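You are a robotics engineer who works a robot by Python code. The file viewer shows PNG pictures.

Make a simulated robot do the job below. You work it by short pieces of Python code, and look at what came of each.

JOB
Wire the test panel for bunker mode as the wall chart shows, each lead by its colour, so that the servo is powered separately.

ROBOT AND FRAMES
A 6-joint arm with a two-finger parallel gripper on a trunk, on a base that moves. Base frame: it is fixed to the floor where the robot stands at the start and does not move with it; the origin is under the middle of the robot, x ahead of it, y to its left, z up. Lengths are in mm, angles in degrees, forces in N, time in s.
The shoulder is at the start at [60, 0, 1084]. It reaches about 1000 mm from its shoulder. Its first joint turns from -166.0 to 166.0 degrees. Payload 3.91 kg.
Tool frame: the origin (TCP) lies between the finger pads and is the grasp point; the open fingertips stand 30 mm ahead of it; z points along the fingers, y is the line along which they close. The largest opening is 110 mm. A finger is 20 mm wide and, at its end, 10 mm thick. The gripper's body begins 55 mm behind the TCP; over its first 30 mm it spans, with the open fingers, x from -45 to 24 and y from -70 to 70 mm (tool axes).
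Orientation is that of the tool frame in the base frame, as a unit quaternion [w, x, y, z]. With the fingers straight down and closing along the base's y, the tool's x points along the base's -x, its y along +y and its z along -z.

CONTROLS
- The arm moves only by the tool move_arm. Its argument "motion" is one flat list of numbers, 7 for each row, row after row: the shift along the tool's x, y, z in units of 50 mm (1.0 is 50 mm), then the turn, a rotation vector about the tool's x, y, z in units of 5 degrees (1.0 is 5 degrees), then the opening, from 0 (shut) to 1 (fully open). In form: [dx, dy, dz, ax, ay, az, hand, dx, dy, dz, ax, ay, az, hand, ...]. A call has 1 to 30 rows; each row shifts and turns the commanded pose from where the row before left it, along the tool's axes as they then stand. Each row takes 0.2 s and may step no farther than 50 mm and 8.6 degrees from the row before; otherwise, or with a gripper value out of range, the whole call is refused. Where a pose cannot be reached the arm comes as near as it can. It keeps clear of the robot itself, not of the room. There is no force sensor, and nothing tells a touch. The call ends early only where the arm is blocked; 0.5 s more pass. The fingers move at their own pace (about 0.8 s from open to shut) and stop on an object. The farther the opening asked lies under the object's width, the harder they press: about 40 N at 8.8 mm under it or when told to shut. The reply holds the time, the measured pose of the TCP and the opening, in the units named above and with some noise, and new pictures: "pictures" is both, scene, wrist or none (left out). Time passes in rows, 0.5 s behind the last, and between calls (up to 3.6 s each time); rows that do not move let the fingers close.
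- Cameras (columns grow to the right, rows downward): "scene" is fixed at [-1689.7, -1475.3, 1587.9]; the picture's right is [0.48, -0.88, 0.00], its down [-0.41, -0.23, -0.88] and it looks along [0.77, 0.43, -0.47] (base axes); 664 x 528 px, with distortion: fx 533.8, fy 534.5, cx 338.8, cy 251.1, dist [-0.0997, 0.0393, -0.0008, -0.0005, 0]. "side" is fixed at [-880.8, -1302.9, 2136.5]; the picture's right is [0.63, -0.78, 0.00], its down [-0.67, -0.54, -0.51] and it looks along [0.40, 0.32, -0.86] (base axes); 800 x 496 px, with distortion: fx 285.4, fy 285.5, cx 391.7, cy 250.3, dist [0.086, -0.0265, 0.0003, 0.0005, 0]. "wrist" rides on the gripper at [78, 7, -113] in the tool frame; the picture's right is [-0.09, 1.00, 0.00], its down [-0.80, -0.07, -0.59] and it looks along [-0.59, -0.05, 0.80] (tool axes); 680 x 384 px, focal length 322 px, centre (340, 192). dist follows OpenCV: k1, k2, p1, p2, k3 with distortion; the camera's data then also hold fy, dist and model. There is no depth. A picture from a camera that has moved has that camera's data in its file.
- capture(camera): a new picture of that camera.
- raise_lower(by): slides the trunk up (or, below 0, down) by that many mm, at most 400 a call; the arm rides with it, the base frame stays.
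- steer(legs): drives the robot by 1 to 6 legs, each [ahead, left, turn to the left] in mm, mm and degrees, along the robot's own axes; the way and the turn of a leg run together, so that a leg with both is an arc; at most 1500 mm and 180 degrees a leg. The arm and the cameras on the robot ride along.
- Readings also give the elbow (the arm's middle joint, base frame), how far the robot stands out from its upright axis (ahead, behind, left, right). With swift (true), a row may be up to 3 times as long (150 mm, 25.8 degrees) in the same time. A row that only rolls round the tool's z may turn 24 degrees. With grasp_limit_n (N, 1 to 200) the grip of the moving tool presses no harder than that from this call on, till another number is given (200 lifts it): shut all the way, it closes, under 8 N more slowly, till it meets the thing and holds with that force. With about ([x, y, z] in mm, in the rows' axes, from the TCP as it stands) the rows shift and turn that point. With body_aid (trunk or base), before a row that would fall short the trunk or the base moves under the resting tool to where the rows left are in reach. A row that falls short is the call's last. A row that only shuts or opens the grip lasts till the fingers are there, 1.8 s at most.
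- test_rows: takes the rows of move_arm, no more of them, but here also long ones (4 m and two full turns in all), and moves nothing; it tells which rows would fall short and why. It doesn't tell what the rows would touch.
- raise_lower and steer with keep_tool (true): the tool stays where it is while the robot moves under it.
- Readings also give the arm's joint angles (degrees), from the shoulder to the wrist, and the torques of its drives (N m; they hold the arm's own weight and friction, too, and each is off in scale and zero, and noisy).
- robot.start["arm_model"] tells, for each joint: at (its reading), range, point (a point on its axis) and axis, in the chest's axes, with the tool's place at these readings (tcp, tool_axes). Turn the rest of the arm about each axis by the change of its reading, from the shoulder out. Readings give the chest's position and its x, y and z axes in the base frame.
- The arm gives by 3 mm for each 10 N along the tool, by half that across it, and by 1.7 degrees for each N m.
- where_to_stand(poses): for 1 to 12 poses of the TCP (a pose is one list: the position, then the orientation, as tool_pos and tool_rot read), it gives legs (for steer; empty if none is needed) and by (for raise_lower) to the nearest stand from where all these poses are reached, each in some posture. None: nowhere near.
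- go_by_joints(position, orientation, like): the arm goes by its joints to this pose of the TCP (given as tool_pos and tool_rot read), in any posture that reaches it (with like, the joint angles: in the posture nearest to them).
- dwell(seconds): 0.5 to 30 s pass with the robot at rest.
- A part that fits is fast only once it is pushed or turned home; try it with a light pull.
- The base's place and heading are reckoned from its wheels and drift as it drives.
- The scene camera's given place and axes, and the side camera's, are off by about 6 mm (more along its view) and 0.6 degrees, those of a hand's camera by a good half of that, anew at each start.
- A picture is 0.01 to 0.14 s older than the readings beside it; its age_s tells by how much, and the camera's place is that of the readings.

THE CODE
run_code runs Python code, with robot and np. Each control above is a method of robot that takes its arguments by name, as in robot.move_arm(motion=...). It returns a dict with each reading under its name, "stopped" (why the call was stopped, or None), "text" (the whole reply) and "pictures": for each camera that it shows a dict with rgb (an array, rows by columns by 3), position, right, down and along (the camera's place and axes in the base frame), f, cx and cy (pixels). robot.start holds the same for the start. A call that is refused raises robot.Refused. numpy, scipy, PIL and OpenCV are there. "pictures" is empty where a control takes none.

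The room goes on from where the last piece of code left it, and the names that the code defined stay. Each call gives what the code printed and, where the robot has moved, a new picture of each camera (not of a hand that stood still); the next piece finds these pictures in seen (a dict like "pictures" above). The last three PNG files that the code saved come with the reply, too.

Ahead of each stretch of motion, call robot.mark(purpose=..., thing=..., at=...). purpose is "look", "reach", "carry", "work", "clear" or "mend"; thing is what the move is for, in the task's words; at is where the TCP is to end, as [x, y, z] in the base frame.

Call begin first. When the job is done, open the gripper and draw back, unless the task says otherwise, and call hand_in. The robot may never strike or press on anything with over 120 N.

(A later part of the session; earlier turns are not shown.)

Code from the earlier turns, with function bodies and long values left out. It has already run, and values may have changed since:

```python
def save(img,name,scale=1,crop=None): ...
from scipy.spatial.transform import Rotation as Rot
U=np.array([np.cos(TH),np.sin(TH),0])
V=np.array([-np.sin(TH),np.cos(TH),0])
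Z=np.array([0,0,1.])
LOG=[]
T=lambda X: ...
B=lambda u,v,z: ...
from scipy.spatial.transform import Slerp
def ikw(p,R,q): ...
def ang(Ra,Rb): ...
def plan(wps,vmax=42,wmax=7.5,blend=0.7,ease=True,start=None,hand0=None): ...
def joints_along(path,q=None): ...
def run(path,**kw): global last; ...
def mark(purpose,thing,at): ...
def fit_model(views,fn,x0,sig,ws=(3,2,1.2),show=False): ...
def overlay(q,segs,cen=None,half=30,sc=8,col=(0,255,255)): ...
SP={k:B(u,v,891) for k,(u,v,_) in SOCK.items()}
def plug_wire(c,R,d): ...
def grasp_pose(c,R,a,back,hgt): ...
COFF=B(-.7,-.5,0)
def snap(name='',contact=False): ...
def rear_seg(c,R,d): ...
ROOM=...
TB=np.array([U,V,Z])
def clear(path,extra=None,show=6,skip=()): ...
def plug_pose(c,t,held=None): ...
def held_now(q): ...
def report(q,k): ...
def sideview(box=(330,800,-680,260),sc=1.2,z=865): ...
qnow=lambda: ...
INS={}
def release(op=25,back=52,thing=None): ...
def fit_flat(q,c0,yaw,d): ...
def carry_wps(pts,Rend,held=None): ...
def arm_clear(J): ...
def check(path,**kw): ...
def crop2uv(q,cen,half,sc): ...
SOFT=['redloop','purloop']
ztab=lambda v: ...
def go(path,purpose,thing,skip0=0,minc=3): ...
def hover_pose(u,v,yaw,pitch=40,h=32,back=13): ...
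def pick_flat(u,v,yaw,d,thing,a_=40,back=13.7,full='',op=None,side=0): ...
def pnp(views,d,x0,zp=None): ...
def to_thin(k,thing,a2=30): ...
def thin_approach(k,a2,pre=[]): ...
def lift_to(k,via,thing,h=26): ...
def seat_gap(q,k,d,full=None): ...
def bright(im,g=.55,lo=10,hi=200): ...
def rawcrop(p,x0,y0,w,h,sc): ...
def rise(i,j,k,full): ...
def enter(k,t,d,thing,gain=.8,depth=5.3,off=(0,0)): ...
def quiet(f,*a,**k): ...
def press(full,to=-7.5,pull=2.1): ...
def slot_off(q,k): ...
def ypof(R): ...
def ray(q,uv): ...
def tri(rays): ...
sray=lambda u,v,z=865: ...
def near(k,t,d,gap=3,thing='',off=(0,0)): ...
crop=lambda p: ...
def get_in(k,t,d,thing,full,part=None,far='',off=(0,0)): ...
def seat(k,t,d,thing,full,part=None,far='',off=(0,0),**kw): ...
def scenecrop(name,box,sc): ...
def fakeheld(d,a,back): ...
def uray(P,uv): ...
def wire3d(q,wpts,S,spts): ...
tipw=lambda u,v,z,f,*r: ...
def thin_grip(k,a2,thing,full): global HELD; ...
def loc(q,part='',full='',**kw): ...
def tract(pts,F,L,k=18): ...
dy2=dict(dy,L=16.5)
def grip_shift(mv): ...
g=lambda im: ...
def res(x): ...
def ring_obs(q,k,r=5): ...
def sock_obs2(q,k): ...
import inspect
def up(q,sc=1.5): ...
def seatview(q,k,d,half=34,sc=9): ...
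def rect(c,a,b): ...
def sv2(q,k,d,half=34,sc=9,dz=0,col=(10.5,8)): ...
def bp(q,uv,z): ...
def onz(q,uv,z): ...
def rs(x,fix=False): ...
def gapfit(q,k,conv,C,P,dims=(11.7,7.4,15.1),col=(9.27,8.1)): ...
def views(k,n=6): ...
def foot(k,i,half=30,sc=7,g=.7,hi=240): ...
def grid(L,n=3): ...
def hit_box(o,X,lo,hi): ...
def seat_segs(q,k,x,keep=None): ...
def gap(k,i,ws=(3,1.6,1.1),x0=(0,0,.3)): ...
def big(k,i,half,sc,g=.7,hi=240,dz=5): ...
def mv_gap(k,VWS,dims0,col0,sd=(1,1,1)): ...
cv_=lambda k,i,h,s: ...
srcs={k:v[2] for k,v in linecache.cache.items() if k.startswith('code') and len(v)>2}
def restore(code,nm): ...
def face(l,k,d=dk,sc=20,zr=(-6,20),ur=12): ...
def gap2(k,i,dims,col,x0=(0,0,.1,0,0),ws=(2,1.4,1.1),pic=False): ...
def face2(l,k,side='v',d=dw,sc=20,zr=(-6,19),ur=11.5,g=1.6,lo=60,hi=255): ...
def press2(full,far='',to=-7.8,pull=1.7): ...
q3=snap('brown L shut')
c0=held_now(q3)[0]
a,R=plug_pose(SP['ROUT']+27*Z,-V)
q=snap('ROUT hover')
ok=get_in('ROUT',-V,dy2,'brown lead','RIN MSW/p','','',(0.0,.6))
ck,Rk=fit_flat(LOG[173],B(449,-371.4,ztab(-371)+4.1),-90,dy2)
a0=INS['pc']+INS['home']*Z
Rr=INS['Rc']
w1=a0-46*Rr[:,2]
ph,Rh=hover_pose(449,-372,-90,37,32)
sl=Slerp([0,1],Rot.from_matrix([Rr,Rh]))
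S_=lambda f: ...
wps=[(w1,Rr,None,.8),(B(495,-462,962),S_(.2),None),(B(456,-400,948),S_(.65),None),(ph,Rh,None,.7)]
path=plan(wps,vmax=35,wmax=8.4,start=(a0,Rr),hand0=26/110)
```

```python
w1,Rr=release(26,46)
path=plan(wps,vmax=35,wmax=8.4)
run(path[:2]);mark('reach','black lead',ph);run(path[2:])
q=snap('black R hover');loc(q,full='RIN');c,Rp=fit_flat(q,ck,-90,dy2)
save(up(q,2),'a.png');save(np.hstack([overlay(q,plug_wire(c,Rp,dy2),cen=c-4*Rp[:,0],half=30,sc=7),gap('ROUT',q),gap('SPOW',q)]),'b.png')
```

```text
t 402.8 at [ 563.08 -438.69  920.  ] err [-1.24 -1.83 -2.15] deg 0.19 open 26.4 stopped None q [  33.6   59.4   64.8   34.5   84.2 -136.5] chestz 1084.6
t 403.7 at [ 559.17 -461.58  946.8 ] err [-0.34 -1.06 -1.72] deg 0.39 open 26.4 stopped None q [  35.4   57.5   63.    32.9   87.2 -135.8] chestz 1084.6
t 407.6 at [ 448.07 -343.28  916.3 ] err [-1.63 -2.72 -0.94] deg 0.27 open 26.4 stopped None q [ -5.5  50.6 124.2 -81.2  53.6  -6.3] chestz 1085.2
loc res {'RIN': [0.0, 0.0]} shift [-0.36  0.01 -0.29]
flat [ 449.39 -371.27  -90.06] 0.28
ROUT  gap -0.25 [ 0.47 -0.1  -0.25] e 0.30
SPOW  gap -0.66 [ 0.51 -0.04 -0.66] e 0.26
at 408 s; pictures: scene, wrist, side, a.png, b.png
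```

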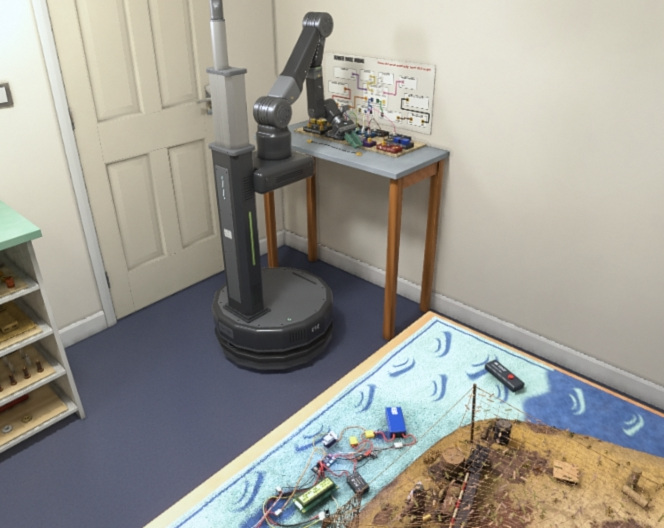

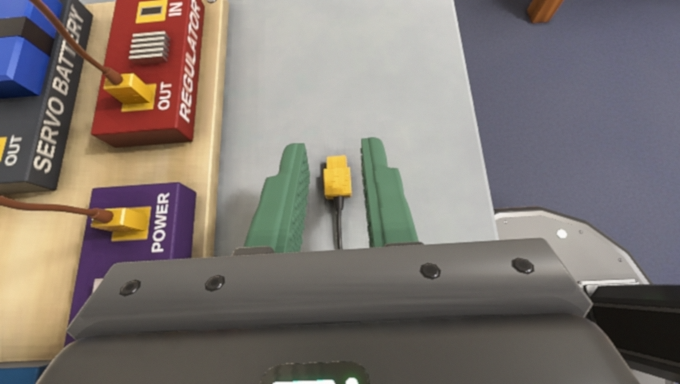

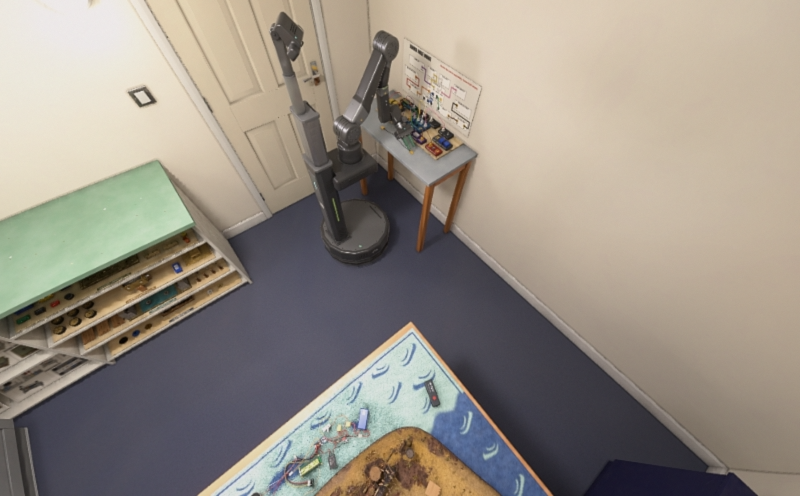

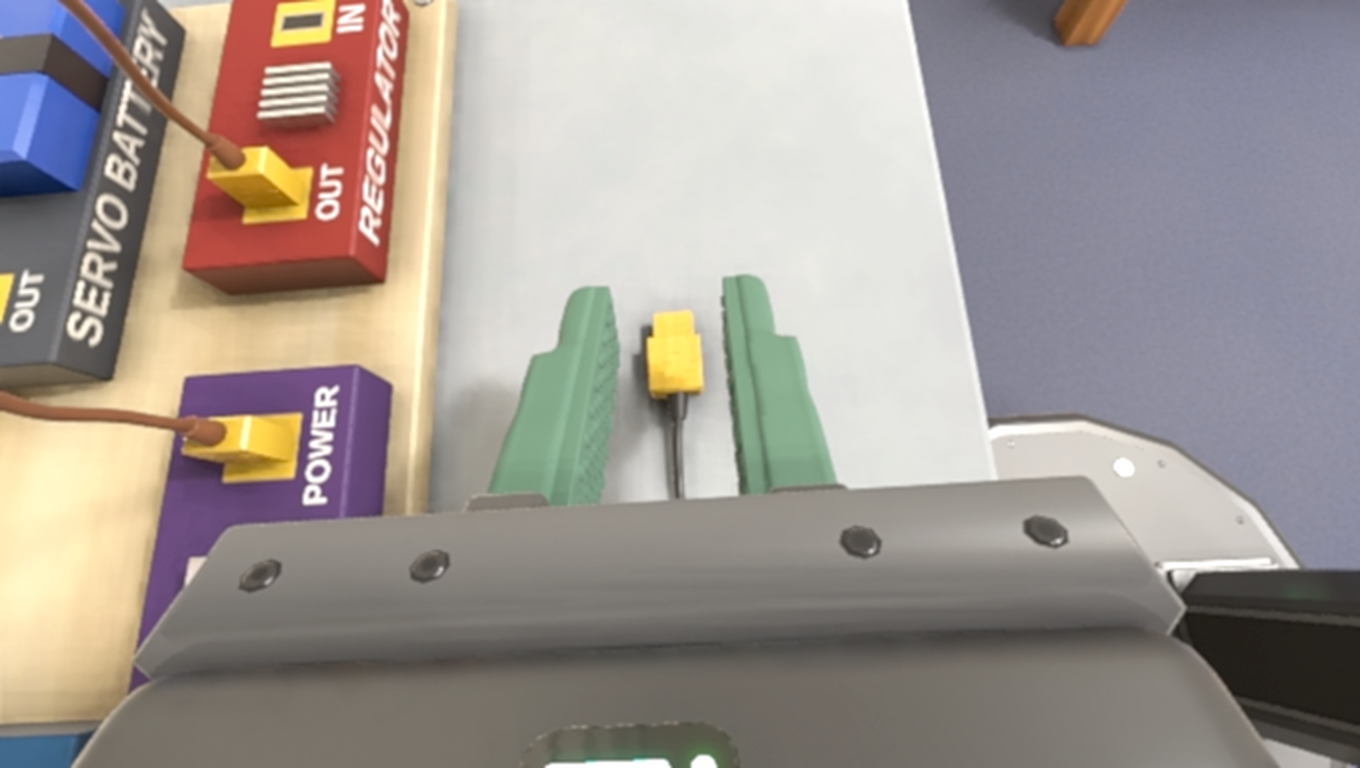

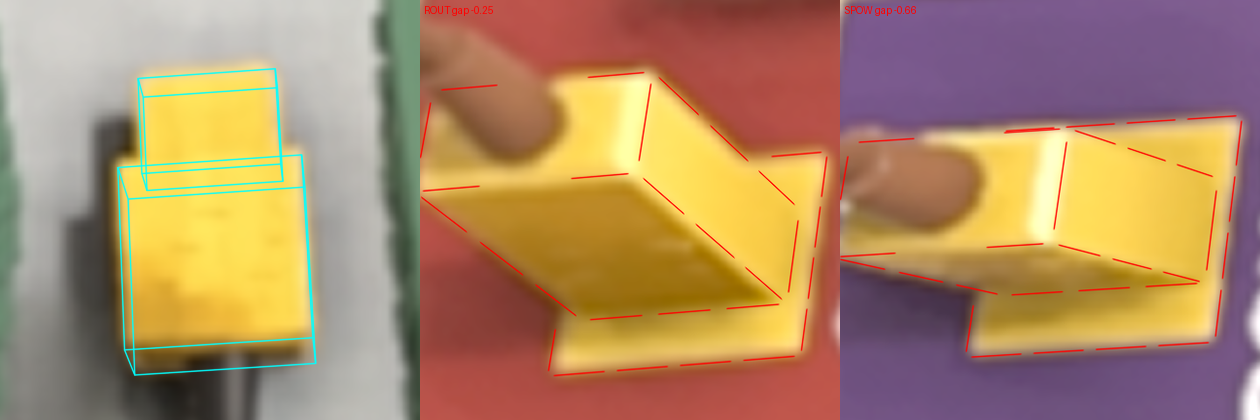

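```python
HELD=pick_flat(449.4,-371.7,-90,dy2,'black lead',a_=37,back=14.3,full='ROUT/p SPOW/p')
```

```text
flat [ 449.39 -371.27  -90.06] 0.28
  clear [(0.1, 'finger', 'table', 0), (19.7, 'body', 'board', 0), (23.3, 'body', 'table', 0)]
t 408.9 at [ 449.87 -339.99  886.5 ] err [-0.5  -2.04 -0.14] deg 0.31 open 24.0 stopped None q [ -5.5  55.6 123.1 -84.3  53.1  -1.2] chestz 1085.3
loc res {'ROUT': [-0.1, 0.0], 'SPOW': [0.1, -0.0]} shift [-0.11  0.03 -0.76]
flat [ 449.45 -371.22  -89.83] 0.30
apex height 0.3 clear 2.1 side 0.4
t 409.7 at [ 449.81 -340.2   886.4 ] err [-0.55 -2.26 -0.24] deg 0.19 open 14.2 stopped None q [ -5.5  55.7 123.1 -84.   53.2  -1.4] chestz 1085.2
nose [ 0.66 -0.09 12.4 ] e 0.12 rear [0.34]
held [ 1.99 -0.01 39.55] a=37.0 finger clearance 2.8
at 410 s; pictures: scene, wrist, side, a.png
```

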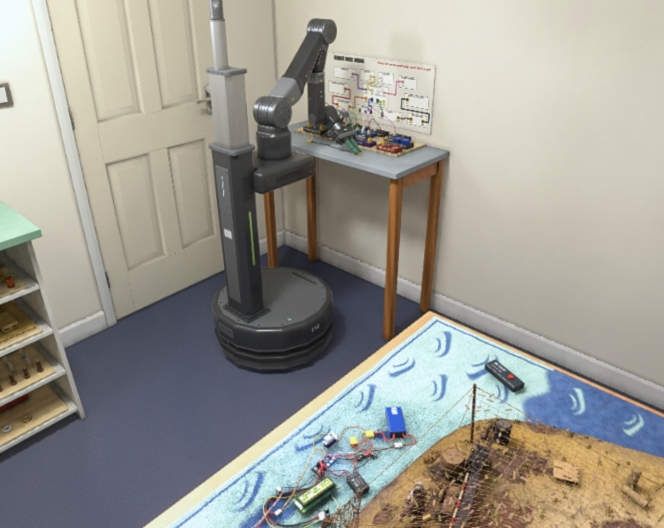

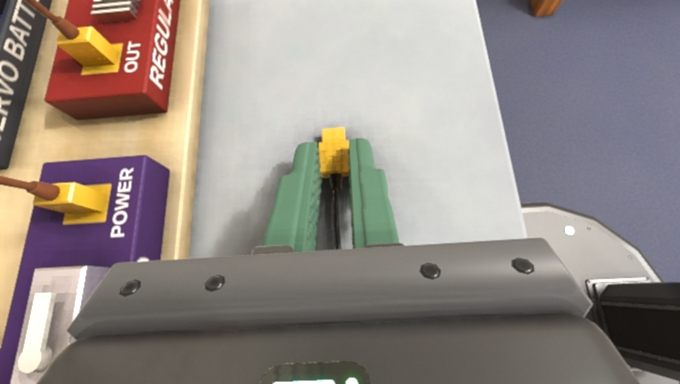

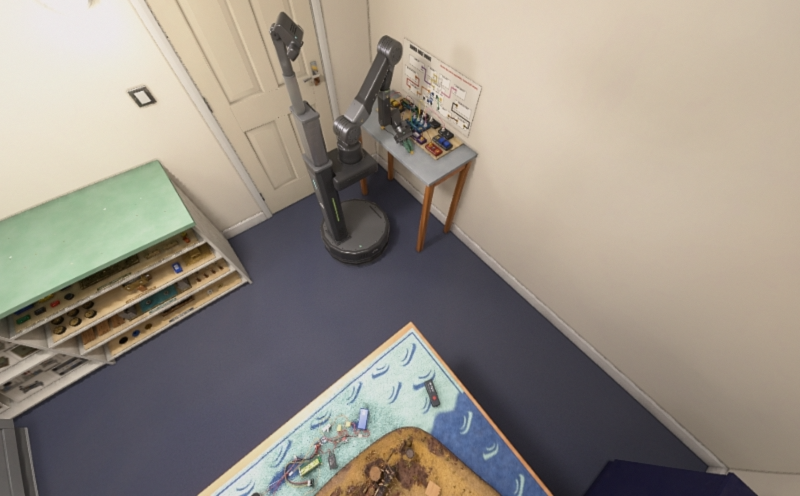

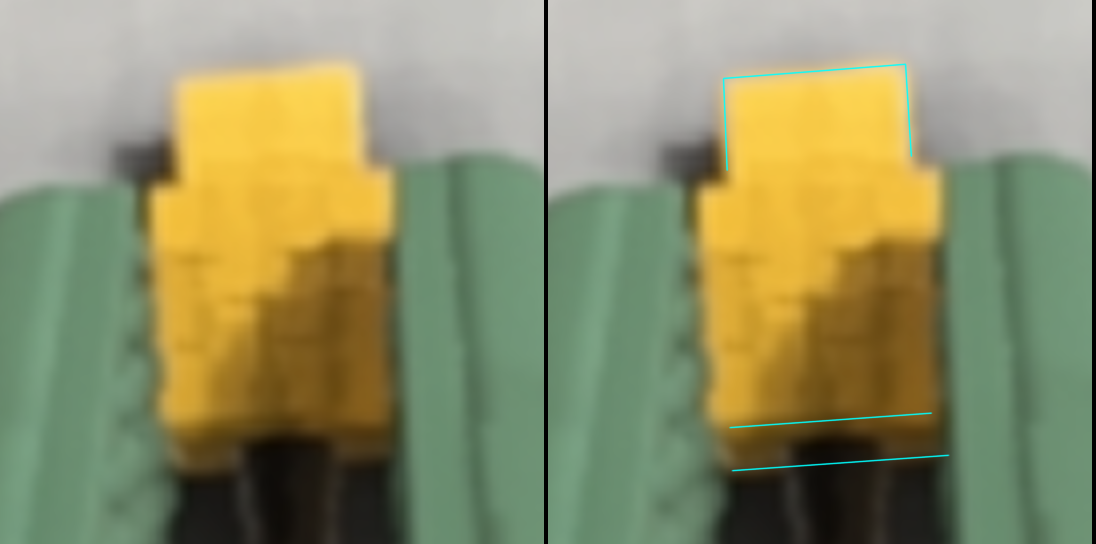

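```python
q3=LOG[-1];c0=held_now(q3)[0];a,R=plug_pose(SP['SBAT']+27*Z,-V)
via=[(452,-490,895),(485,-610,920),(575,-570,955),(638,-465,958),(649,-400,940)];fr=[.15,.5,.85,1,1]
pts=[T(c0),T(c0)+[0,-6,20]]+[np.array(v,float) for v in via]+[T(SP['SBAT'])+[0,0,27]]
tr=tract(pts,(446,-54),309,k=18);print(tr[::30].round().tolist(),tr[-1].round())
wps=carry_wps([(c0+B(0,-6,20),0,.7)]+[(B(*v),f) for v,f in zip(via[:-1],fr)]+[(B(*via[-1]),1,.8)],R)+[(a-COFF,R,None,.5)]
path=plan(wps,vmax=35,wmax=8.4);check(path[1:],skip=SOFT);print(clear(path,skip=[k for k in ROOM if k not in SOFT]))
for p_,R_,h_ in path: print(T(p_+R_@HELD[0]).round(0),end=' ')
print(joints_along(path))
```

```text
[[446.0, -81.0], [446.0, -88.0], [448.0, -201.0], [456.0, -326.0], [456.0, -326.0], [456.0, -326.0], [456.0, -326.0]] [ 456. -326.]
20 rows; nan 0 end q [  26.   60.   55.   33.   85. -125.] margin [126.  58.  28.  72.  22.  40.] forearm: wall 33, above 1015 -35
  clear [(21.4, 'finger', 'table', 0), (23.4, 'finger', 'sbat', 19), (27.4, 'body', 'servo', 0), (29.5, 'finger', 'sbatmod', 19)]
[(20.9, 'finger', 'pinloop', 20), (22.4, 'body', 'brnloop', 20), (29.3, 'back', 'brnloop', 5), (39.1, 'back', 'grnloop', 1), (40.5, 'body', 'grnloop', 0), (41.9, 'back', 'bluloop', 0)]
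[ 450. -377.  874.] [ 451. -396.  884.] [ 451. -427.  889.] [ 452. -459.  892.] [ 455. -490.  896.] [ 461. -519.  900.] [ 468. -547.  905.] [ 476. -575.  911.] [ 486. -597.  918.] [ 504. -600.  926.] [ 527. -591.  934.] [ 550. -581.  944.] [ 573. -566.  952.] [ 593. -540.  955.] [ 612. -510.  956.] [ 629. -480.  957.] [ 640. -451.  954.] [ 645. -425.  947.] [ 649. -403.  938.] [ 650. -391.  926.] [ 650. -387.  919.] [[  -4.72   53.75  123.24  -83.19   52.99   -3.74]
 [  -0.21   50.93  123.75  -85.63   50.9    -6.84]
 [   7.09   48.37  123.49  -89.64   46.61  -11.12]
 [  14.33   46.25  122.18  -91.88   41.52  -17.02]
 [  20.61   44.35  119.5   -89.37   35.5   -26.61]
 [  25.     42.88  114.73  -76.56   29.53  -44.35]
 [  27.79   42.51  106.74  -51.22   28.23  -72.67]
 [  31.34   43.38   96.27  -26.94   34.07  -99.89]
 [  35.14   45.34   85.69  -11.62   43.84 -117.3 ]
 [  37.09   47.78   76.21   -1.88   54.86 -126.22]
 [  37.76   50.55   67.57    5.43   65.86 -130.36]
 [  38.25   53.88   58.96   11.64   76.58 -132.11]
 [  38.18   57.03   51.78   17.03   85.4  -131.9 ]
 [  36.91   58.72   48.52   21.29   89.92 -130.4 ]
 [  35.02   59.62   47.29   25.02   92.1  -128.56]
 [  33.13   60.4    46.5    28.49   93.49 -126.8 ]
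 [  31.14   60.4    47.54   30.71   92.79 -125.58]
 [  29.06   59.72   50.19   31.64   90.25 -124.91]
 [  27.29   59.38   52.53   32.27   87.68 -124.57]
 [  26.32   59.72   53.93   32.65   85.73 -124.75]
 [  25.95   60.1    54.53   32.82   84.72 -124.99]]
at 410 s; pictures: none, as the robot has not moved
```

```python
print(ROOM['wall'])
for i in (120,105,74): 
    print(i);check([(LOG[i]['cp'],LOG[i]['cR'],.1)],skip=SOFT) if False else None
check([(a-27*Z,R,.13)],skip=SOFT)
```

```text
(773, 900, -2000, 2000, 0, 2000)
120
105
74
1 rows; nan 0 end q [  26.   62.   55.   33.   83. -126.] margin [138.  56.  53. 131.  32.  46.] forearm: wall 33, above 1015 37
  clear [(2.5, 'finger', 'sbatmod', 0), (7.0, 'finger', 'sbat', 0), (23.5, 'finger', 'board', 0), (34.7, 'finger', 'table', 0)]
at 410 s; pictures: none, as the robot has not moved
```

```python
for i in (18,33,72,105,120,129,179): print(i,arm_clear(np.array([LOG[i]['q']])))
```

```text
18 forearm: wall 98, above 1015 -20
33 forearm: wall 126, above 1015 13
72 forearm: wall 95, above 1015 37
105 forearm: wall 89, above 1015 41
120 forearm: wall 74, above 1015 47
129 forearm: wall 23, above 1015 29
179 forearm: wall 63, above 1015 27
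at 410 s; pictures: none, as the robot has not moved
```

```python
go(path,'carry','black lead',1)
q=snap('SBAT hover');save(up(q,2),'a.png');save(scenecrop('scene',(290,90,450,180),8),'b.png')
```

```text
20 rows; nan 0 end q [  26.   60.   55.   33.   85. -125.] margin [126.  58.  28.  72.  22.  40.] forearm: wall 33, above 1015 -35
  clear [(21.4, 'finger', 'table', 0), (23.4, 'finger', 'sbat', 19), (27.4, 'body', 'servo', 0)]
  soft [(20.9, 'finger', 'pinloop', 19), (22.4, 'body', 'brnloop', 19), (29.3, 'back', 'brnloop', 4)]
t 414.9 at [ 648.06 -410.29  951.7 ] err [-2.17 -1.34  0.24] deg 0.41 open 14.2 stopped None q [  25.9   59.7   55.1   32.6   84.3 -125.3] chestz 1085.8
at 419 s; pictures: scene, wrist, side, a.png, b.png
```

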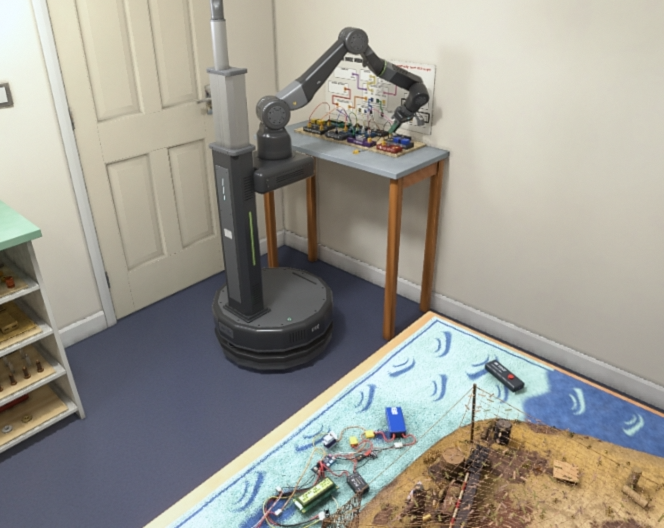

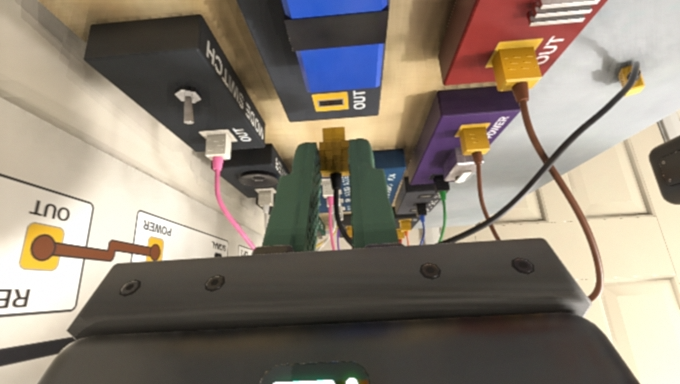

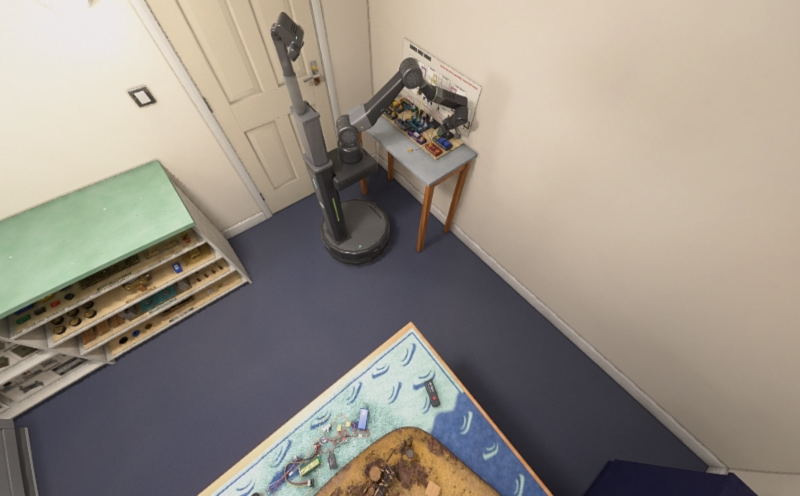

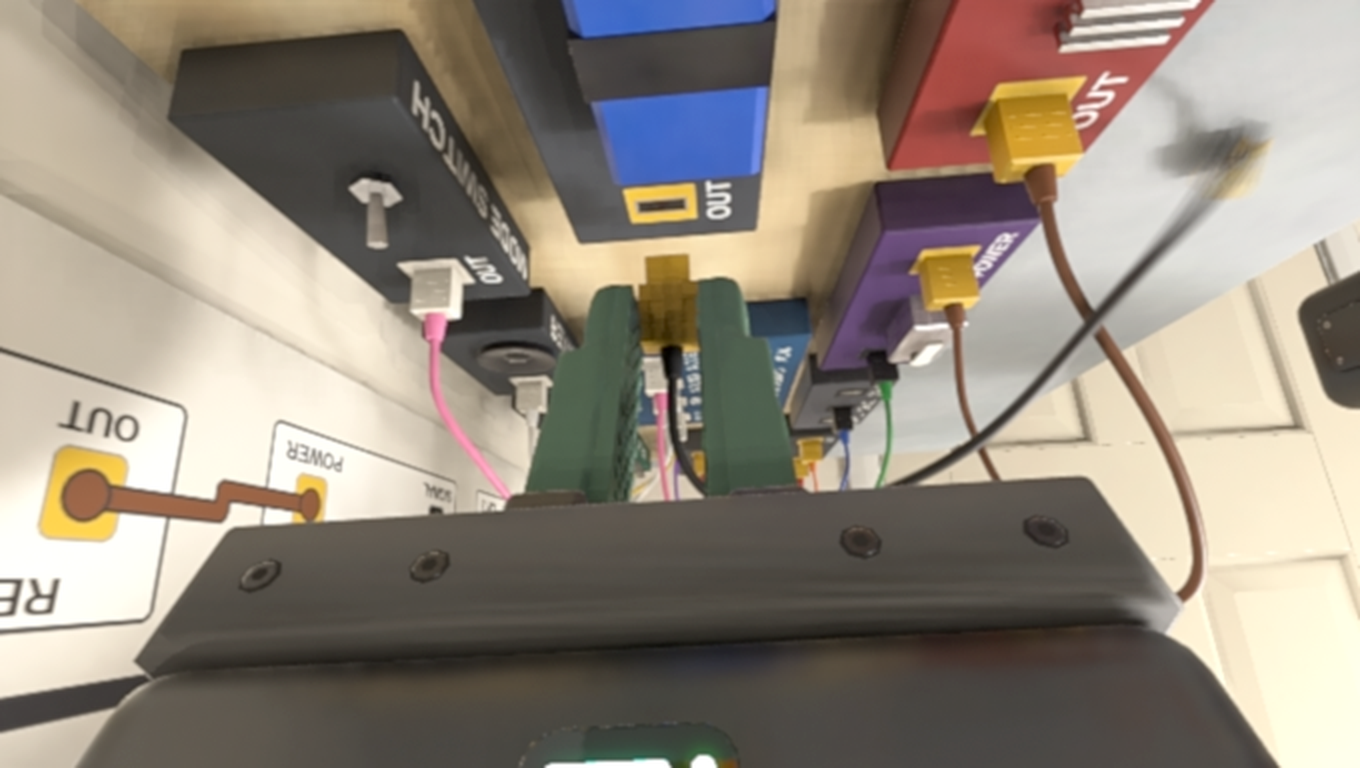

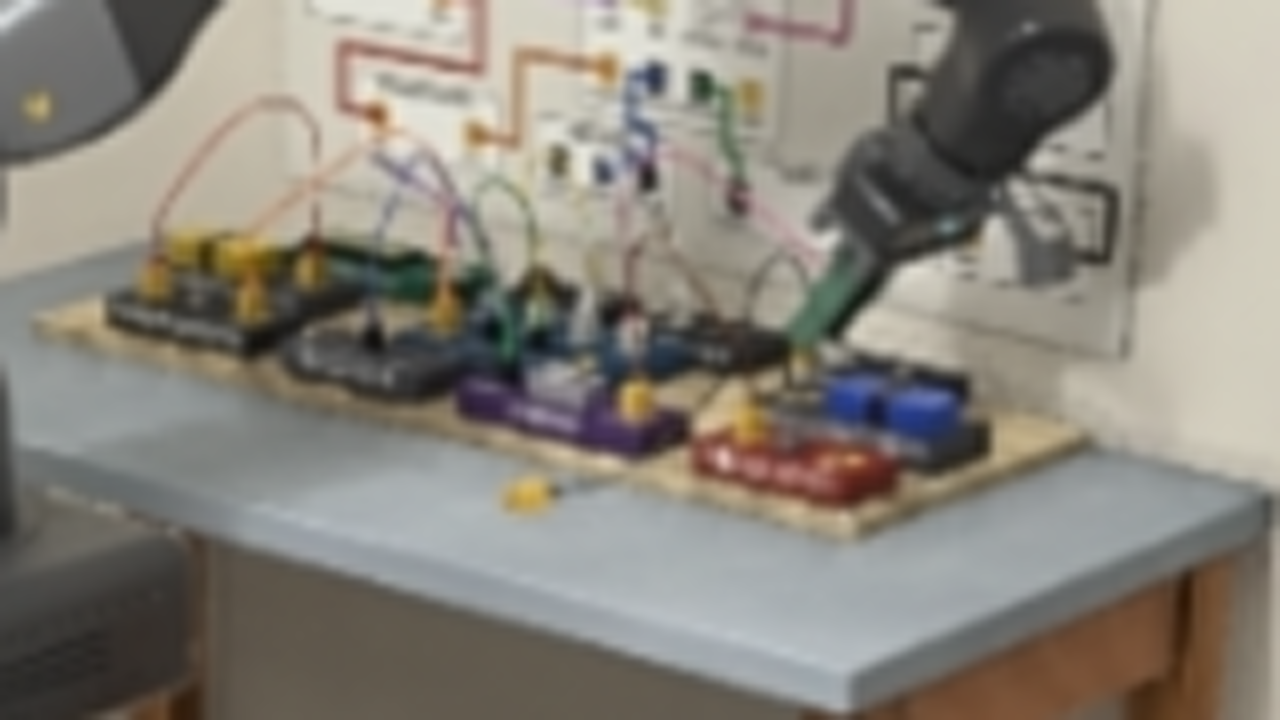

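```python
q=snap('SBAT hover2');FULL='MSW/p ROUT/p SPOW/p';loc(q,full=FULL,far='SBAT');report(q,'SBAT')
ok=get_in('SBAT',-V,dy2,'black lead',FULL,'','SBAT',(0.0,.7))
if ok: q1,q2=press2(FULL)
```

```text
loc res {'MSW': [0.6, 0.2], 'ROUT': [0.1, -0.1], 'SPOW': [-0.1, 0.2], 'SBAT': [-0.2, -0.2]} shift [-0.38  0.01 -0.38]
plug-sock [-0.89 -0.53 26.53] cmd-hand [1.58 0.99 0.44] tilt [-0.07 -0.14  0.24] torq [-1.39, -29.23, 0.83, -5.95, -0.65, 0.27, -0.05]
t 419.6 at [ 649.32 -410.    935.8 ] err [-1.48 -2.07 -0.35] deg 0.13 open 14.2 stopped None q [  25.9   61.1   55.2   33.    83.  -125.7] chestz 1085.8
loc res {'MSW': [0.8, 0.3], 'ROUT': [0.1, -0.1], 'SPOW': [-0.2, 0.2], 'SBAT': [-0.2, -0.8]} shift [-0.78  0.32 -0.45]
!!! poor fit
plug-sock [-0.1   0.44 10.93] cmd-hand [1.45 1.11 0.78] tilt [-0.01 -0.12  0.01] torq [-1.01, -30.08, 0.84, -6.36, -0.71, 0.19, -0.02]
t 420.9 at [ 650.41 -408.93  930.8 ] err [-0.47 -1.2   2.01] deg 0.38 open 14.2 stopped None q [  26.    61.5   55.1   33.2   82.7 -126. ] chestz 1085.9
   plug-sock [0.61 0.35 5.94] cmd 3.7 torq [ -0.55 -24.91  -4.75  -0.96  -0.29  -0.08]
loc res {'MSW': [0.1, 0.1], 'ROUT': [0.1, -0.2], 'SPOW': [-0.2, 0.3]} shift [-1.02  1.01  0.49]
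plug-sock [0.05 1.07 6.64] cmd-hand [ 1.59  0.75 -2.25] tilt [ 0.09 -0.43 -0.06] torq [-0.55, -24.91, 1.29, -4.75, -0.96, -0.29, -0.08]
t 422.0 at [ 648.33 -410.13  925.1 ] err [-2.55 -2.4   7.81] deg 0.79 open 14.2 stopped None q [  26.1   62.5   54.6   33.5   82.6 -126.6] chestz 1084.4
loc res {'MSW': [0.1, 0.1], 'ROUT': [0.0, -0.2], 'SPOW': [-0.1, 0.3]} shift [0.22 1.32 0.08]
plug-sock [ 0.05  1.27 -0.08] cmd-hand [ 1.67  0.83 -6.83] tilt [ 0.6  -0.61 -0.02] torq [-0.35, -18.95, 0.71, -2.52, -1.8, -1.6, -0.13]
fingertip over the module 2.59
t 422.8 at [ 648.43 -409.69  925.4 ] err [-2.45 -1.97 -1.47] deg 0.50 open 14.2 stopped None q [  25.8   61.9   55.4   33.    82.  -126.2] chestz 1085.0
loc res {'MSW': [0.1, 0.1], 'ROUT': [0.0, -0.3], 'SPOW': [-0.2, 0.4]} shift [-0.12  1.26 -0.68]
plug-sock [ 0.14  1.22 -0.01] cmd-hand [1.45 0.4  2.34] tilt [-0.26 -0.36 -0.06] torq [-1.44, -31.25, 0.79, -5.64, -0.42, 0.77, 0.04]
moved by [ 0.09 -0.05  0.07] hm 0.1
at 423 s; pictures: scene, wrist, side, a.png
```

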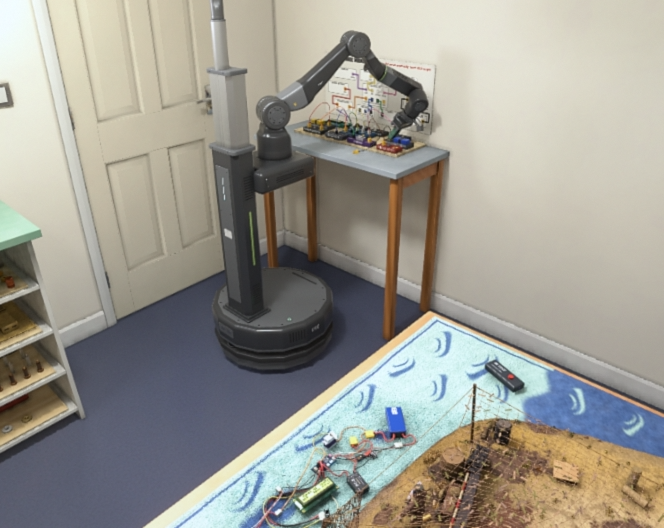

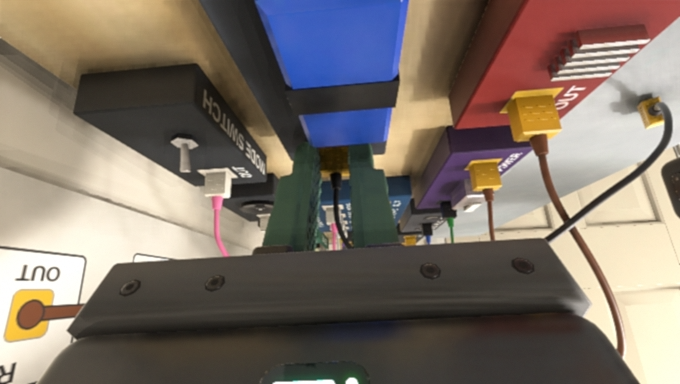

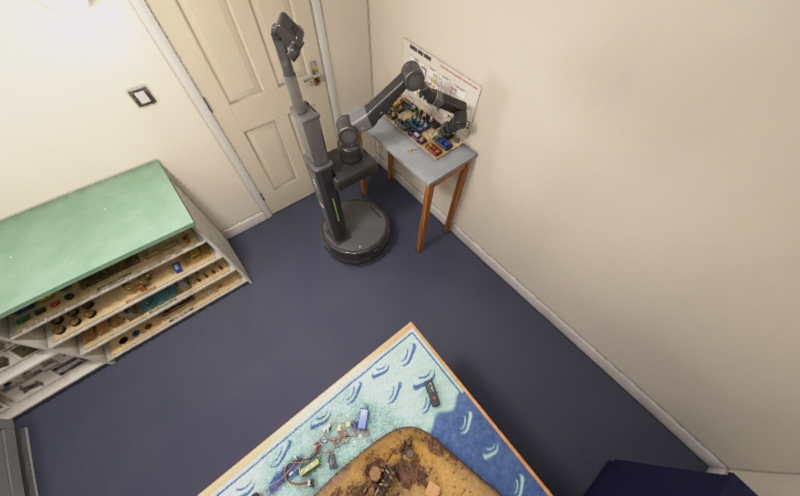

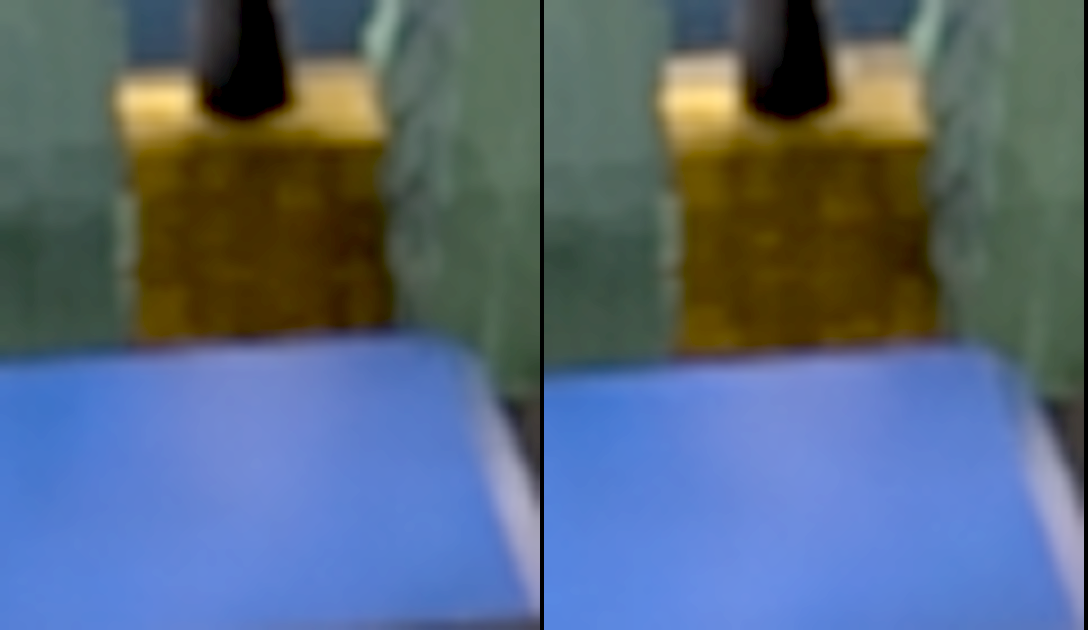

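```python
cenb=B(*onz(q2,(652,112),868));print(T(cenb))
save(np.hstack([overlay(q2,[],cen=cenb,half=35,sc=9),overlay(q1,[],cen=cenb,half=35,sc=9)]),'a.png')
save(scenecrop('scene',(335,125,395,165),20),'b.png');save(sideview((380,700,-560,-200),3),'c.png')
for l in (q3,q1,q2):
    c_,R_=held_now(l);print(fit_model([l],lambda y,q:rear_seg(c_+R_[:,0]*y[0],R_,dy2),[0],[5],(1.5,1)))
```

```text
[ 450.03 -348.8   868.  ]
(array([0.34]), 0.2710117643718209)
(array([-0.53]), 0.5021206495395473)
(array([-0.46]), 0.5551694744810017)
at 423 s; pictures: a.png, b.png, c.png
```

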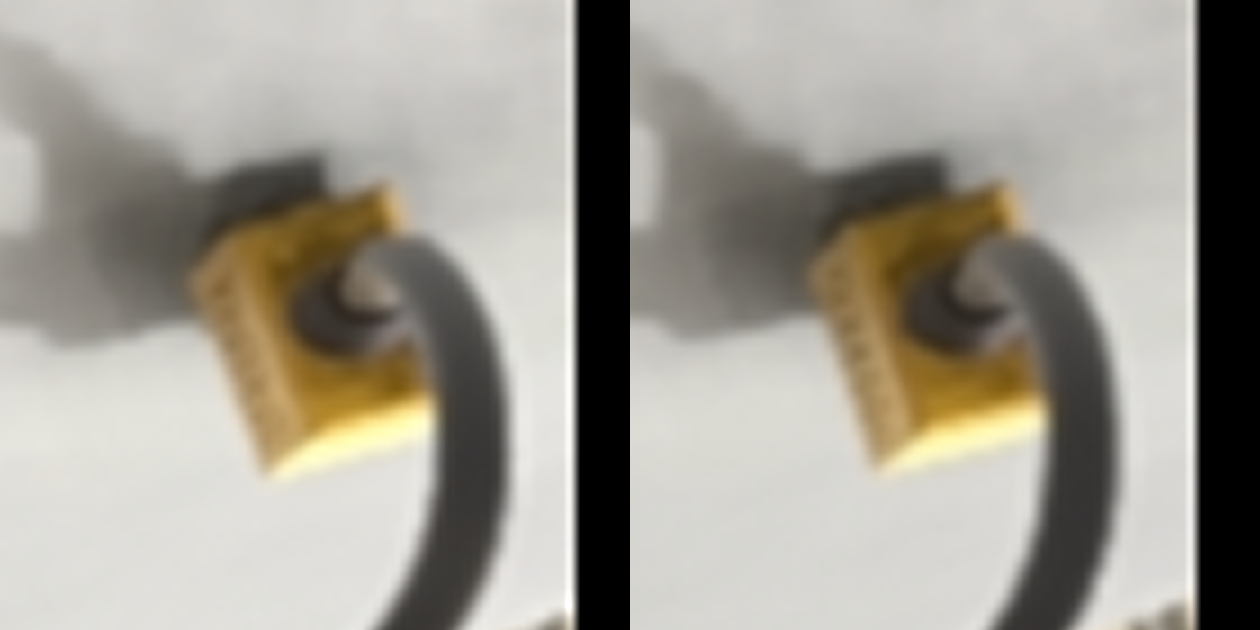

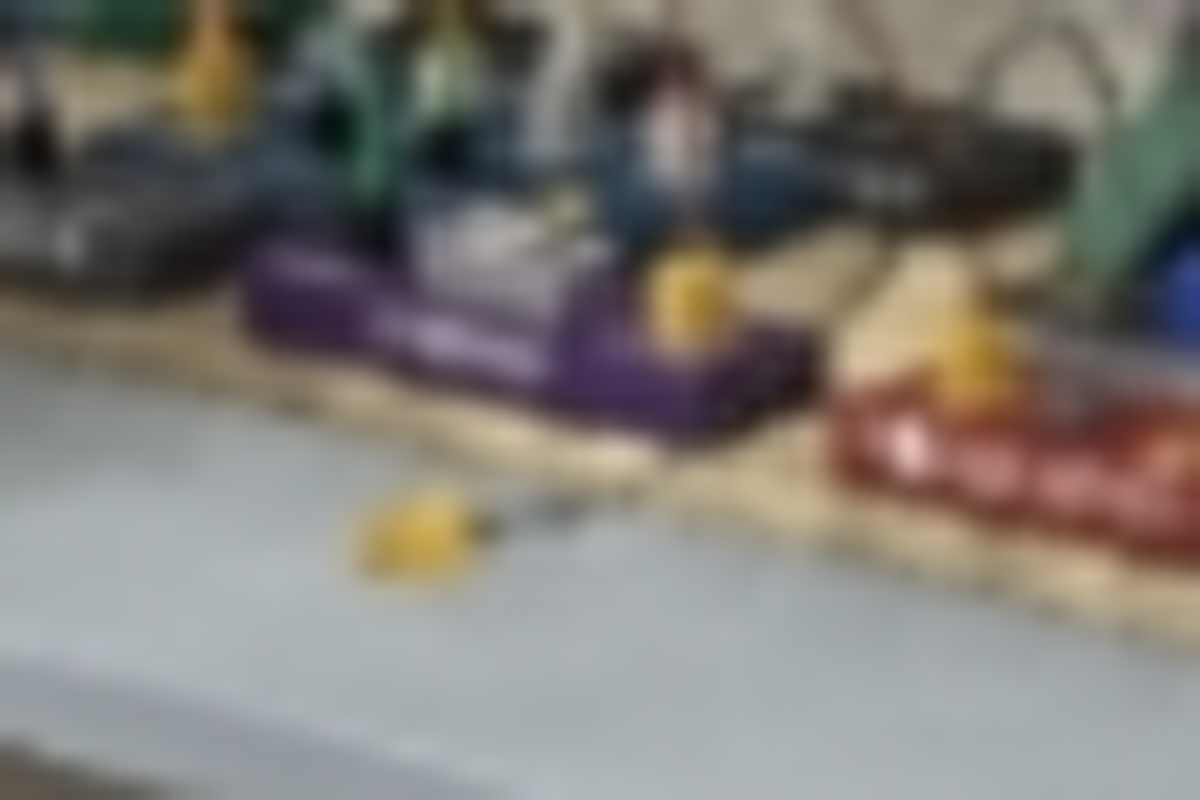

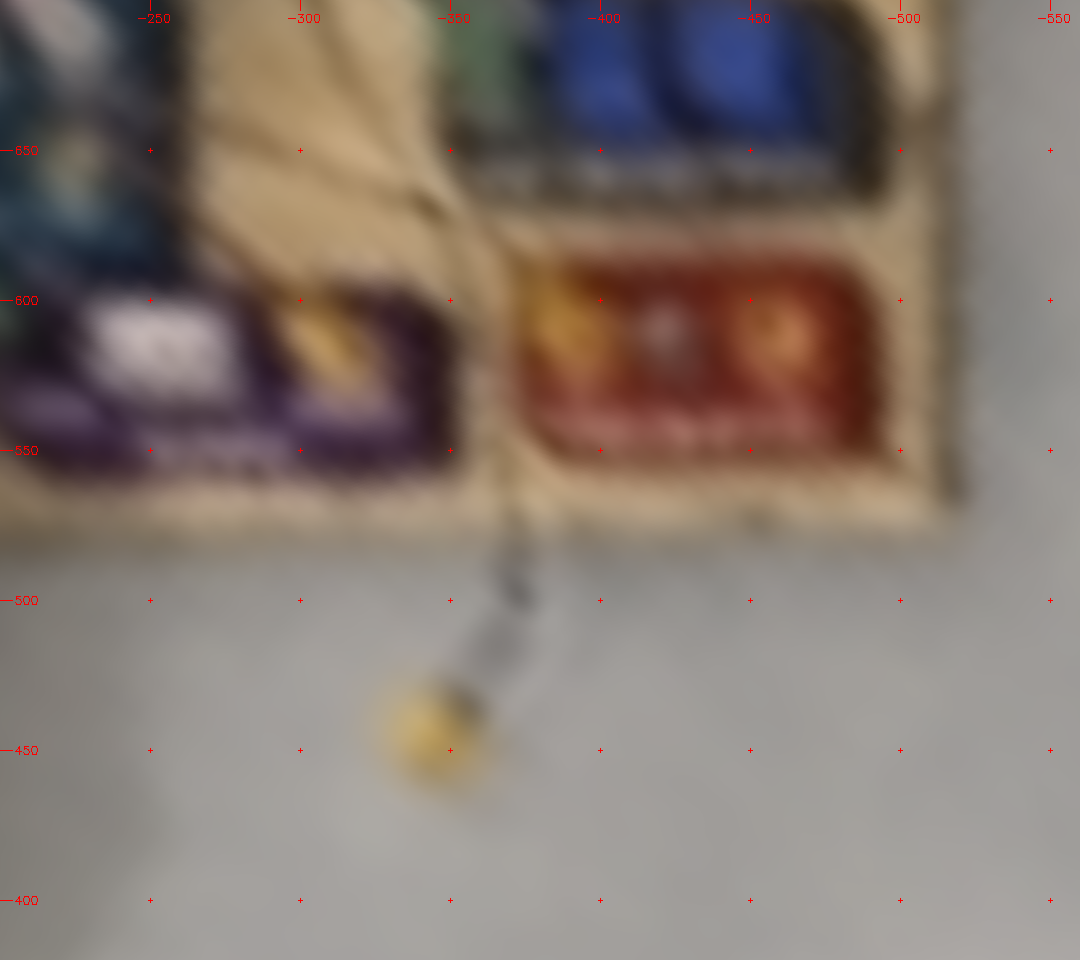

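```python
conv=crop2uv(q2,cenb,35,9)
pts=dict(brrt=(232,232),brrb=(392,185),brlt=(305,435),bfrt=(188,285),bflt=(268,478))
for r0 in (90,-90):
    c,Rp,x=pnp([(q2,pts,conv)],dy2,[447,-343,867,130,10,r0],(ztab(-345)+.1,.4));print(np.round(TB@Rp,2))
save(overlay(q2,plug_wire(c,Rp,dy2),cen=cenb,half=35,sc=12),'a.png')
for k,L in srcs.items():
    s=''.join(L)
    if "'thin hover'" in s or 'thin hover' in s and 'pink' in s: print('-----',k);print(s)
```

```text
[ 445.59 -341.63  867.    123.52   10.8    88.12] res 0.98 sd [0.87 0.93 0.39 0.79 1.09 0.79] low 859.0
[[-0.54 -0.13  0.83]
 [ 0.82  0.14  0.56]
 [-0.19  0.98  0.03]]
[ 462.29 -346.95  870.7   -11.49  -19.91   58.11] res 17.38 sd [0.79 0.85 0.43 0.87 0.91 1.  ] low 856.7
[[ 0.92 -0.18 -0.35]
 [-0.19  0.58 -0.8 ]
 [ 0.34  0.8   0.5 ]]
----- code135

INS['home']=INS['gap']+.4
pg,Rg,cF=thin_pose('MODE',INS['gap'],24);pg=pg+.4*V;Rr=INS['Rc'];sl=Slerp([0,1],Rot.from_matrix([Rr,Rg]))
at 423 s; pictures: a.png
```

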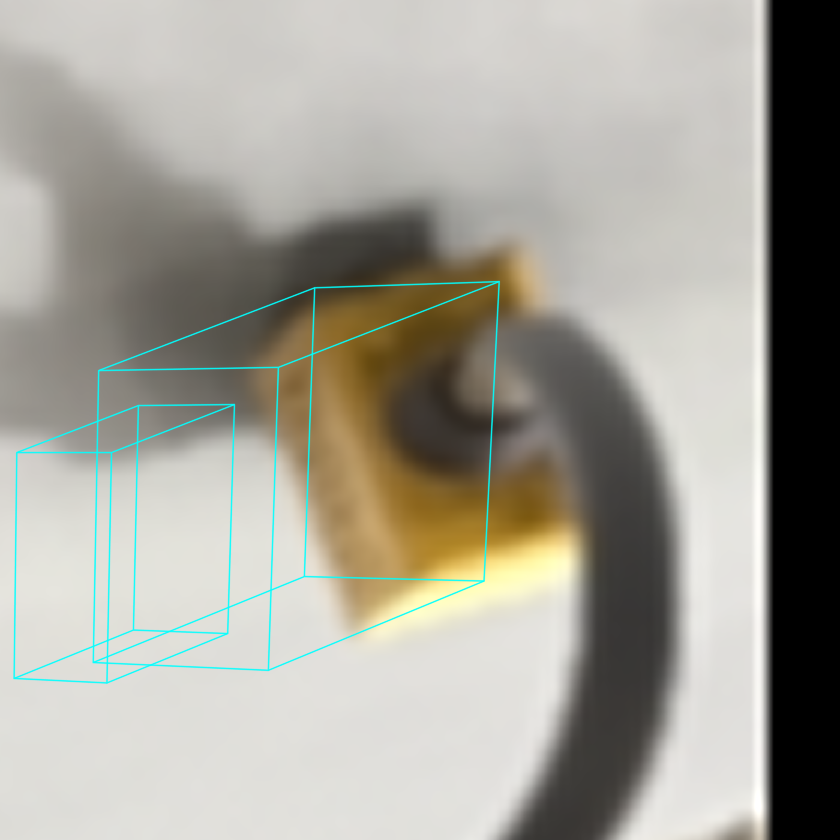

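```python
c,Rp,x=pnp([(q2,pts,conv)],dy2,[447,-343,867,130,10,90],(ztab(-345)+.1,.4))
dyt={'W':8.1,'L':16.4,'Tk':15.6,'w':4.4,'l':9,'t':12.2}
def thin(R): n,w,t=R.T;return np.array([n,-t,w]).T
Rt=thin(Rp);print(np.linalg.det(Rt),np.round(TB@Rt,2))
for k in('SPOW','ROUT'):
    u,v,_=T(SP[k]);ROOM[k+'plug']=(u-8,u+8,v-4.5,v+4.5,800,919)
for a_ in (35,40,45,50):
    bk=20*np.sin(np.radians(a_))+1.8;pg,Rg=grasp_pose(c,Rt,a_,bk,-5);Hf=(Rg.T@(c-pg),Rg.T@Rt);p_,R_=plug_pose(SP['RIN'],-U,Hf)
    print(a_,'pick',clear([(pg,Rg,18/110)],show=5),ikw(pg,Rg,np.array([0,50,95,30,70,40.])))
    print('   in',clear([(p_,R_,16/110)],show=4),ikw(p_,R_,np.array([30,50,95,30,70,-40.])))
```

```text
[ 445.59 -341.63  867.    123.52   10.8    88.12] res 0.98 sd [0.87 0.93 0.39 0.79 1.09 0.79] low 859.0
1.0000000000000007 [[-0.54 -0.83 -0.13]
 [ 0.82 -0.56  0.14]
 [-0.19 -0.03  0.98]]
35 pick [(-9.5, 'body', 'brnloop', 0), (-8.6, 'back', 'brnloop', 0), (1.2, 'wrist', 'brnloop', 0), (3.4, 'back', 'ROUTplug', 0), (4.2, 'finger', 'table', 0)] (array([26.12, 57.14, 81.59, 21.7 , 81.44, 17.86]), True)
   in [(1.6, 'finger', 'reg', 0), (2.5, 'body', 'brnloop', 0), (3.5, 'finger', 'sink', 0), (22.6, 'finger', 'board', 0)] (array([ 35.65,  43.72,  94.11,  58.72,  23.13, -87.22]), True)
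40 pick [(-9.2, 'back', 'brnloop', 0), (-7.0, 'body', 'brnloop', 0), (4.1, 'wrist', 'brnloop', 0), (4.4, 'finger', 'table', 0), (12.0, 'body', 'ROUTplug', 0)] (array([25.29, 54.71, 84.47, 20.67, 76.06, 18.52]), True)
   in [(1.6, 'finger', 'reg', 0), (3.5, 'finger', 'sink', 0), (10.2, 'body', 'brnloop', 0), (22.6, 'finger', 'board', 0)] (array([  39.09,   44.35,   95.07,   73.7 ,   25.09, -104.23]), True)
45 pick [(-9.4, 'back', 'brnloop', 0), (-4.0, 'body', 'brnloop', 0), (4.7, 'finger', 'table', 0), (4.8, 'wrist', 'brnloop', 0), (20.5, 'body', 'ROUTplug', 0)] (array([24.34, 52.37, 87.43, 19.58, 70.54, 19.39]), True)
   in [(1.6, 'finger', 'reg', 0), (3.5, 'finger', 'sink', 0), (17.7, 'body', 'brnloop', 0), (22.6, 'finger', 'board', 0)] (array([  42.5 ,   45.53,   96.39,   86.94,   28.7 , -119.68]), True)
50 pick [(-8.8, 'back', 'brnloop', 0), (-0.5, 'body', 'brnloop', 0), (4.9, 'finger', 'table', 0), (12.7, 'wrist', 'brnloop', 0), (27.5, 'body', 'ROUTplug', 0)] (array([23.26, 50.13, 90.47, 18.41, 64.86, 20.52]), True)
   in [(1.6, 'finger', 'reg', 0), (3.5, 'finger', 'sink', 0), (22.6, 'finger', 'board', 0), (25.0, 'body', 'brnloop', 0)] (array([  45.54,   47.21,   97.86,   97.43,   33.6 , -132.35]), True)
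at 423 s; pictures: none, as the robot has not moved
```

```python
ROOM['blkarch']=(555,655,-432,-380,800,990);SOFT.append('blkarch')
a0=INS['pc']+INS['home']*Z;Rr=INS['Rc'];w1=a0-46*Rr[:,2]
pg,Rh=grasp_pose(c,Rt,46,15.7,-5);ph=pg+36*Z+4*Rt[:,0]-COFF
sl=Slerp([0,1],Rot.from_matrix([Rr,Rh]));S_=lambda f:sl(f).as_matrix();print(T(ph),ang(Rr,Rh))
wps=[(w1,Rr,None,.8),(B(620,-495,992),S_(.12),None),(B(540,-505,995),S_(.4),None),(B(475,-430,975),S_(.8),None),(ph,Rh,20/110,.7)]
path=plan(wps,vmax=35,wmax=8.4,start=(a0,Rr),hand0=26/110);check(path,skip=SOFT);print(clear(path[2:],skip=[k for k in ROOM if k not in SOFT]))
print(joints_along(path))
```

```text
[ 456.96 -358.64  930.84] 151.11022405101264
23 rows; nan 0 end q [24. 47. 89. 19. 73. 21.] margin [129.  56.  49. 131.  25.  46.] forearm: wall 32, above 1015 43
  clear [(8.4, 'finger', 'sbat', 0), (14.3, 'finger', 'sbatmod', 0), (31.6, 'finger', 'msw', 0), (35.3, 'finger', 'board', 0)]
[(-9.0, 'back', 'brnloop', 20), (-6.0, 'body', 'brnloop', 18), (-4.6, 'finger', 'blkarch', 0), (-2.0, 'back', 'blkarch', 20), (1.6, 'body', 'blkarch', 19), (28.4, 'wrist', 'brnloop', 20)]
[[  26.34   61.62   53.95   32.77   84.07 -125.55]
 [  27.61   60.78   52.29   32.09   86.66 -124.06]
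 [  29.51   59.78   51.16   30.78   88.86 -119.43]
 [  31.56   58.78   50.72   29.06   90.32 -112.75]
 [  32.95   57.52   51.81   27.43   90.42 -105.71]
 [  33.57   55.99   54.48   26.01   89.17  -98.79]
 [  34.06   54.47   57.33   24.57   87.81  -91.62]
 [  34.56   53.07   59.97   23.1    86.67  -84.36]
 [  35.01   51.82   62.4    21.66   85.72  -77.15]
 [  35.02   50.63   64.93   20.36   84.62  -69.42]
 [  34.44   49.55   67.56   19.35   83.31  -61.36]
 [  33.66   48.57   70.15   18.45   82.08  -52.95]
 [  32.89   47.73   72.52   17.67   81.1   -44.68]
 [  32.13   46.98   74.79   16.98   80.29  -36.21]
 [  31.4    46.35   76.89   16.45   79.68  -27.94]
 [  30.69   45.81   78.91   16.06   79.21  -19.54]
 [  29.91   45.47   80.8    15.92   78.67  -11.63]
 [  28.9    45.52   82.5    16.14   77.75   -4.98]
 [  27.72   45.82   84.1    16.6    76.6     1.16]
 [  26.55   46.21   85.55   17.18   75.49    7.06]
 [  25.37   46.69   86.95   17.91   74.37   13.02]
 [  24.35   47.18   88.1    18.66   73.41   18.18]
 [  23.75   47.48   88.74   19.14   72.85   21.14]]
at 423 s; pictures: none, as the robot has not moved
```

```python
w1,Rr=release(25,46)
path=plan(wps,vmax=35,wmax=8.4)
run(path[:2]);mark('reach','black lead',ph);run(path[2:19])
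q=snap('black L way');save(up(q,2),'a.png');save(scenecrop('scene',(320,100,420,170),12),'b.png')
```

```text
t 423.6 at [ 648.85 -407.95  924.9 ] err [-2.03 -0.23 -0.27] deg 0.15 open 25.4 stopped None q [  25.8   62.1   55.2   33.    82.4 -125.9] chestz 1085.3
t 424.5 at [ 647.75 -433.67  952.7 ] err [-1.16 -1.5  -1.76] deg 0.50 open 25.4 stopped None q [  27.8   60.9   52.3   31.8   86.7 -124.6] chestz 1085.3
t 428.4 at [ 468.22 -404.3   959.5 ] err [-0.32  0.16  0.31] deg 0.15 open 23.3 stopped None q [27.8 45.9 84.1 16.5 76.4  1. ] chestz 1084.6
at 428 s; pictures: scene, wrist, side, a.png, b.png
```

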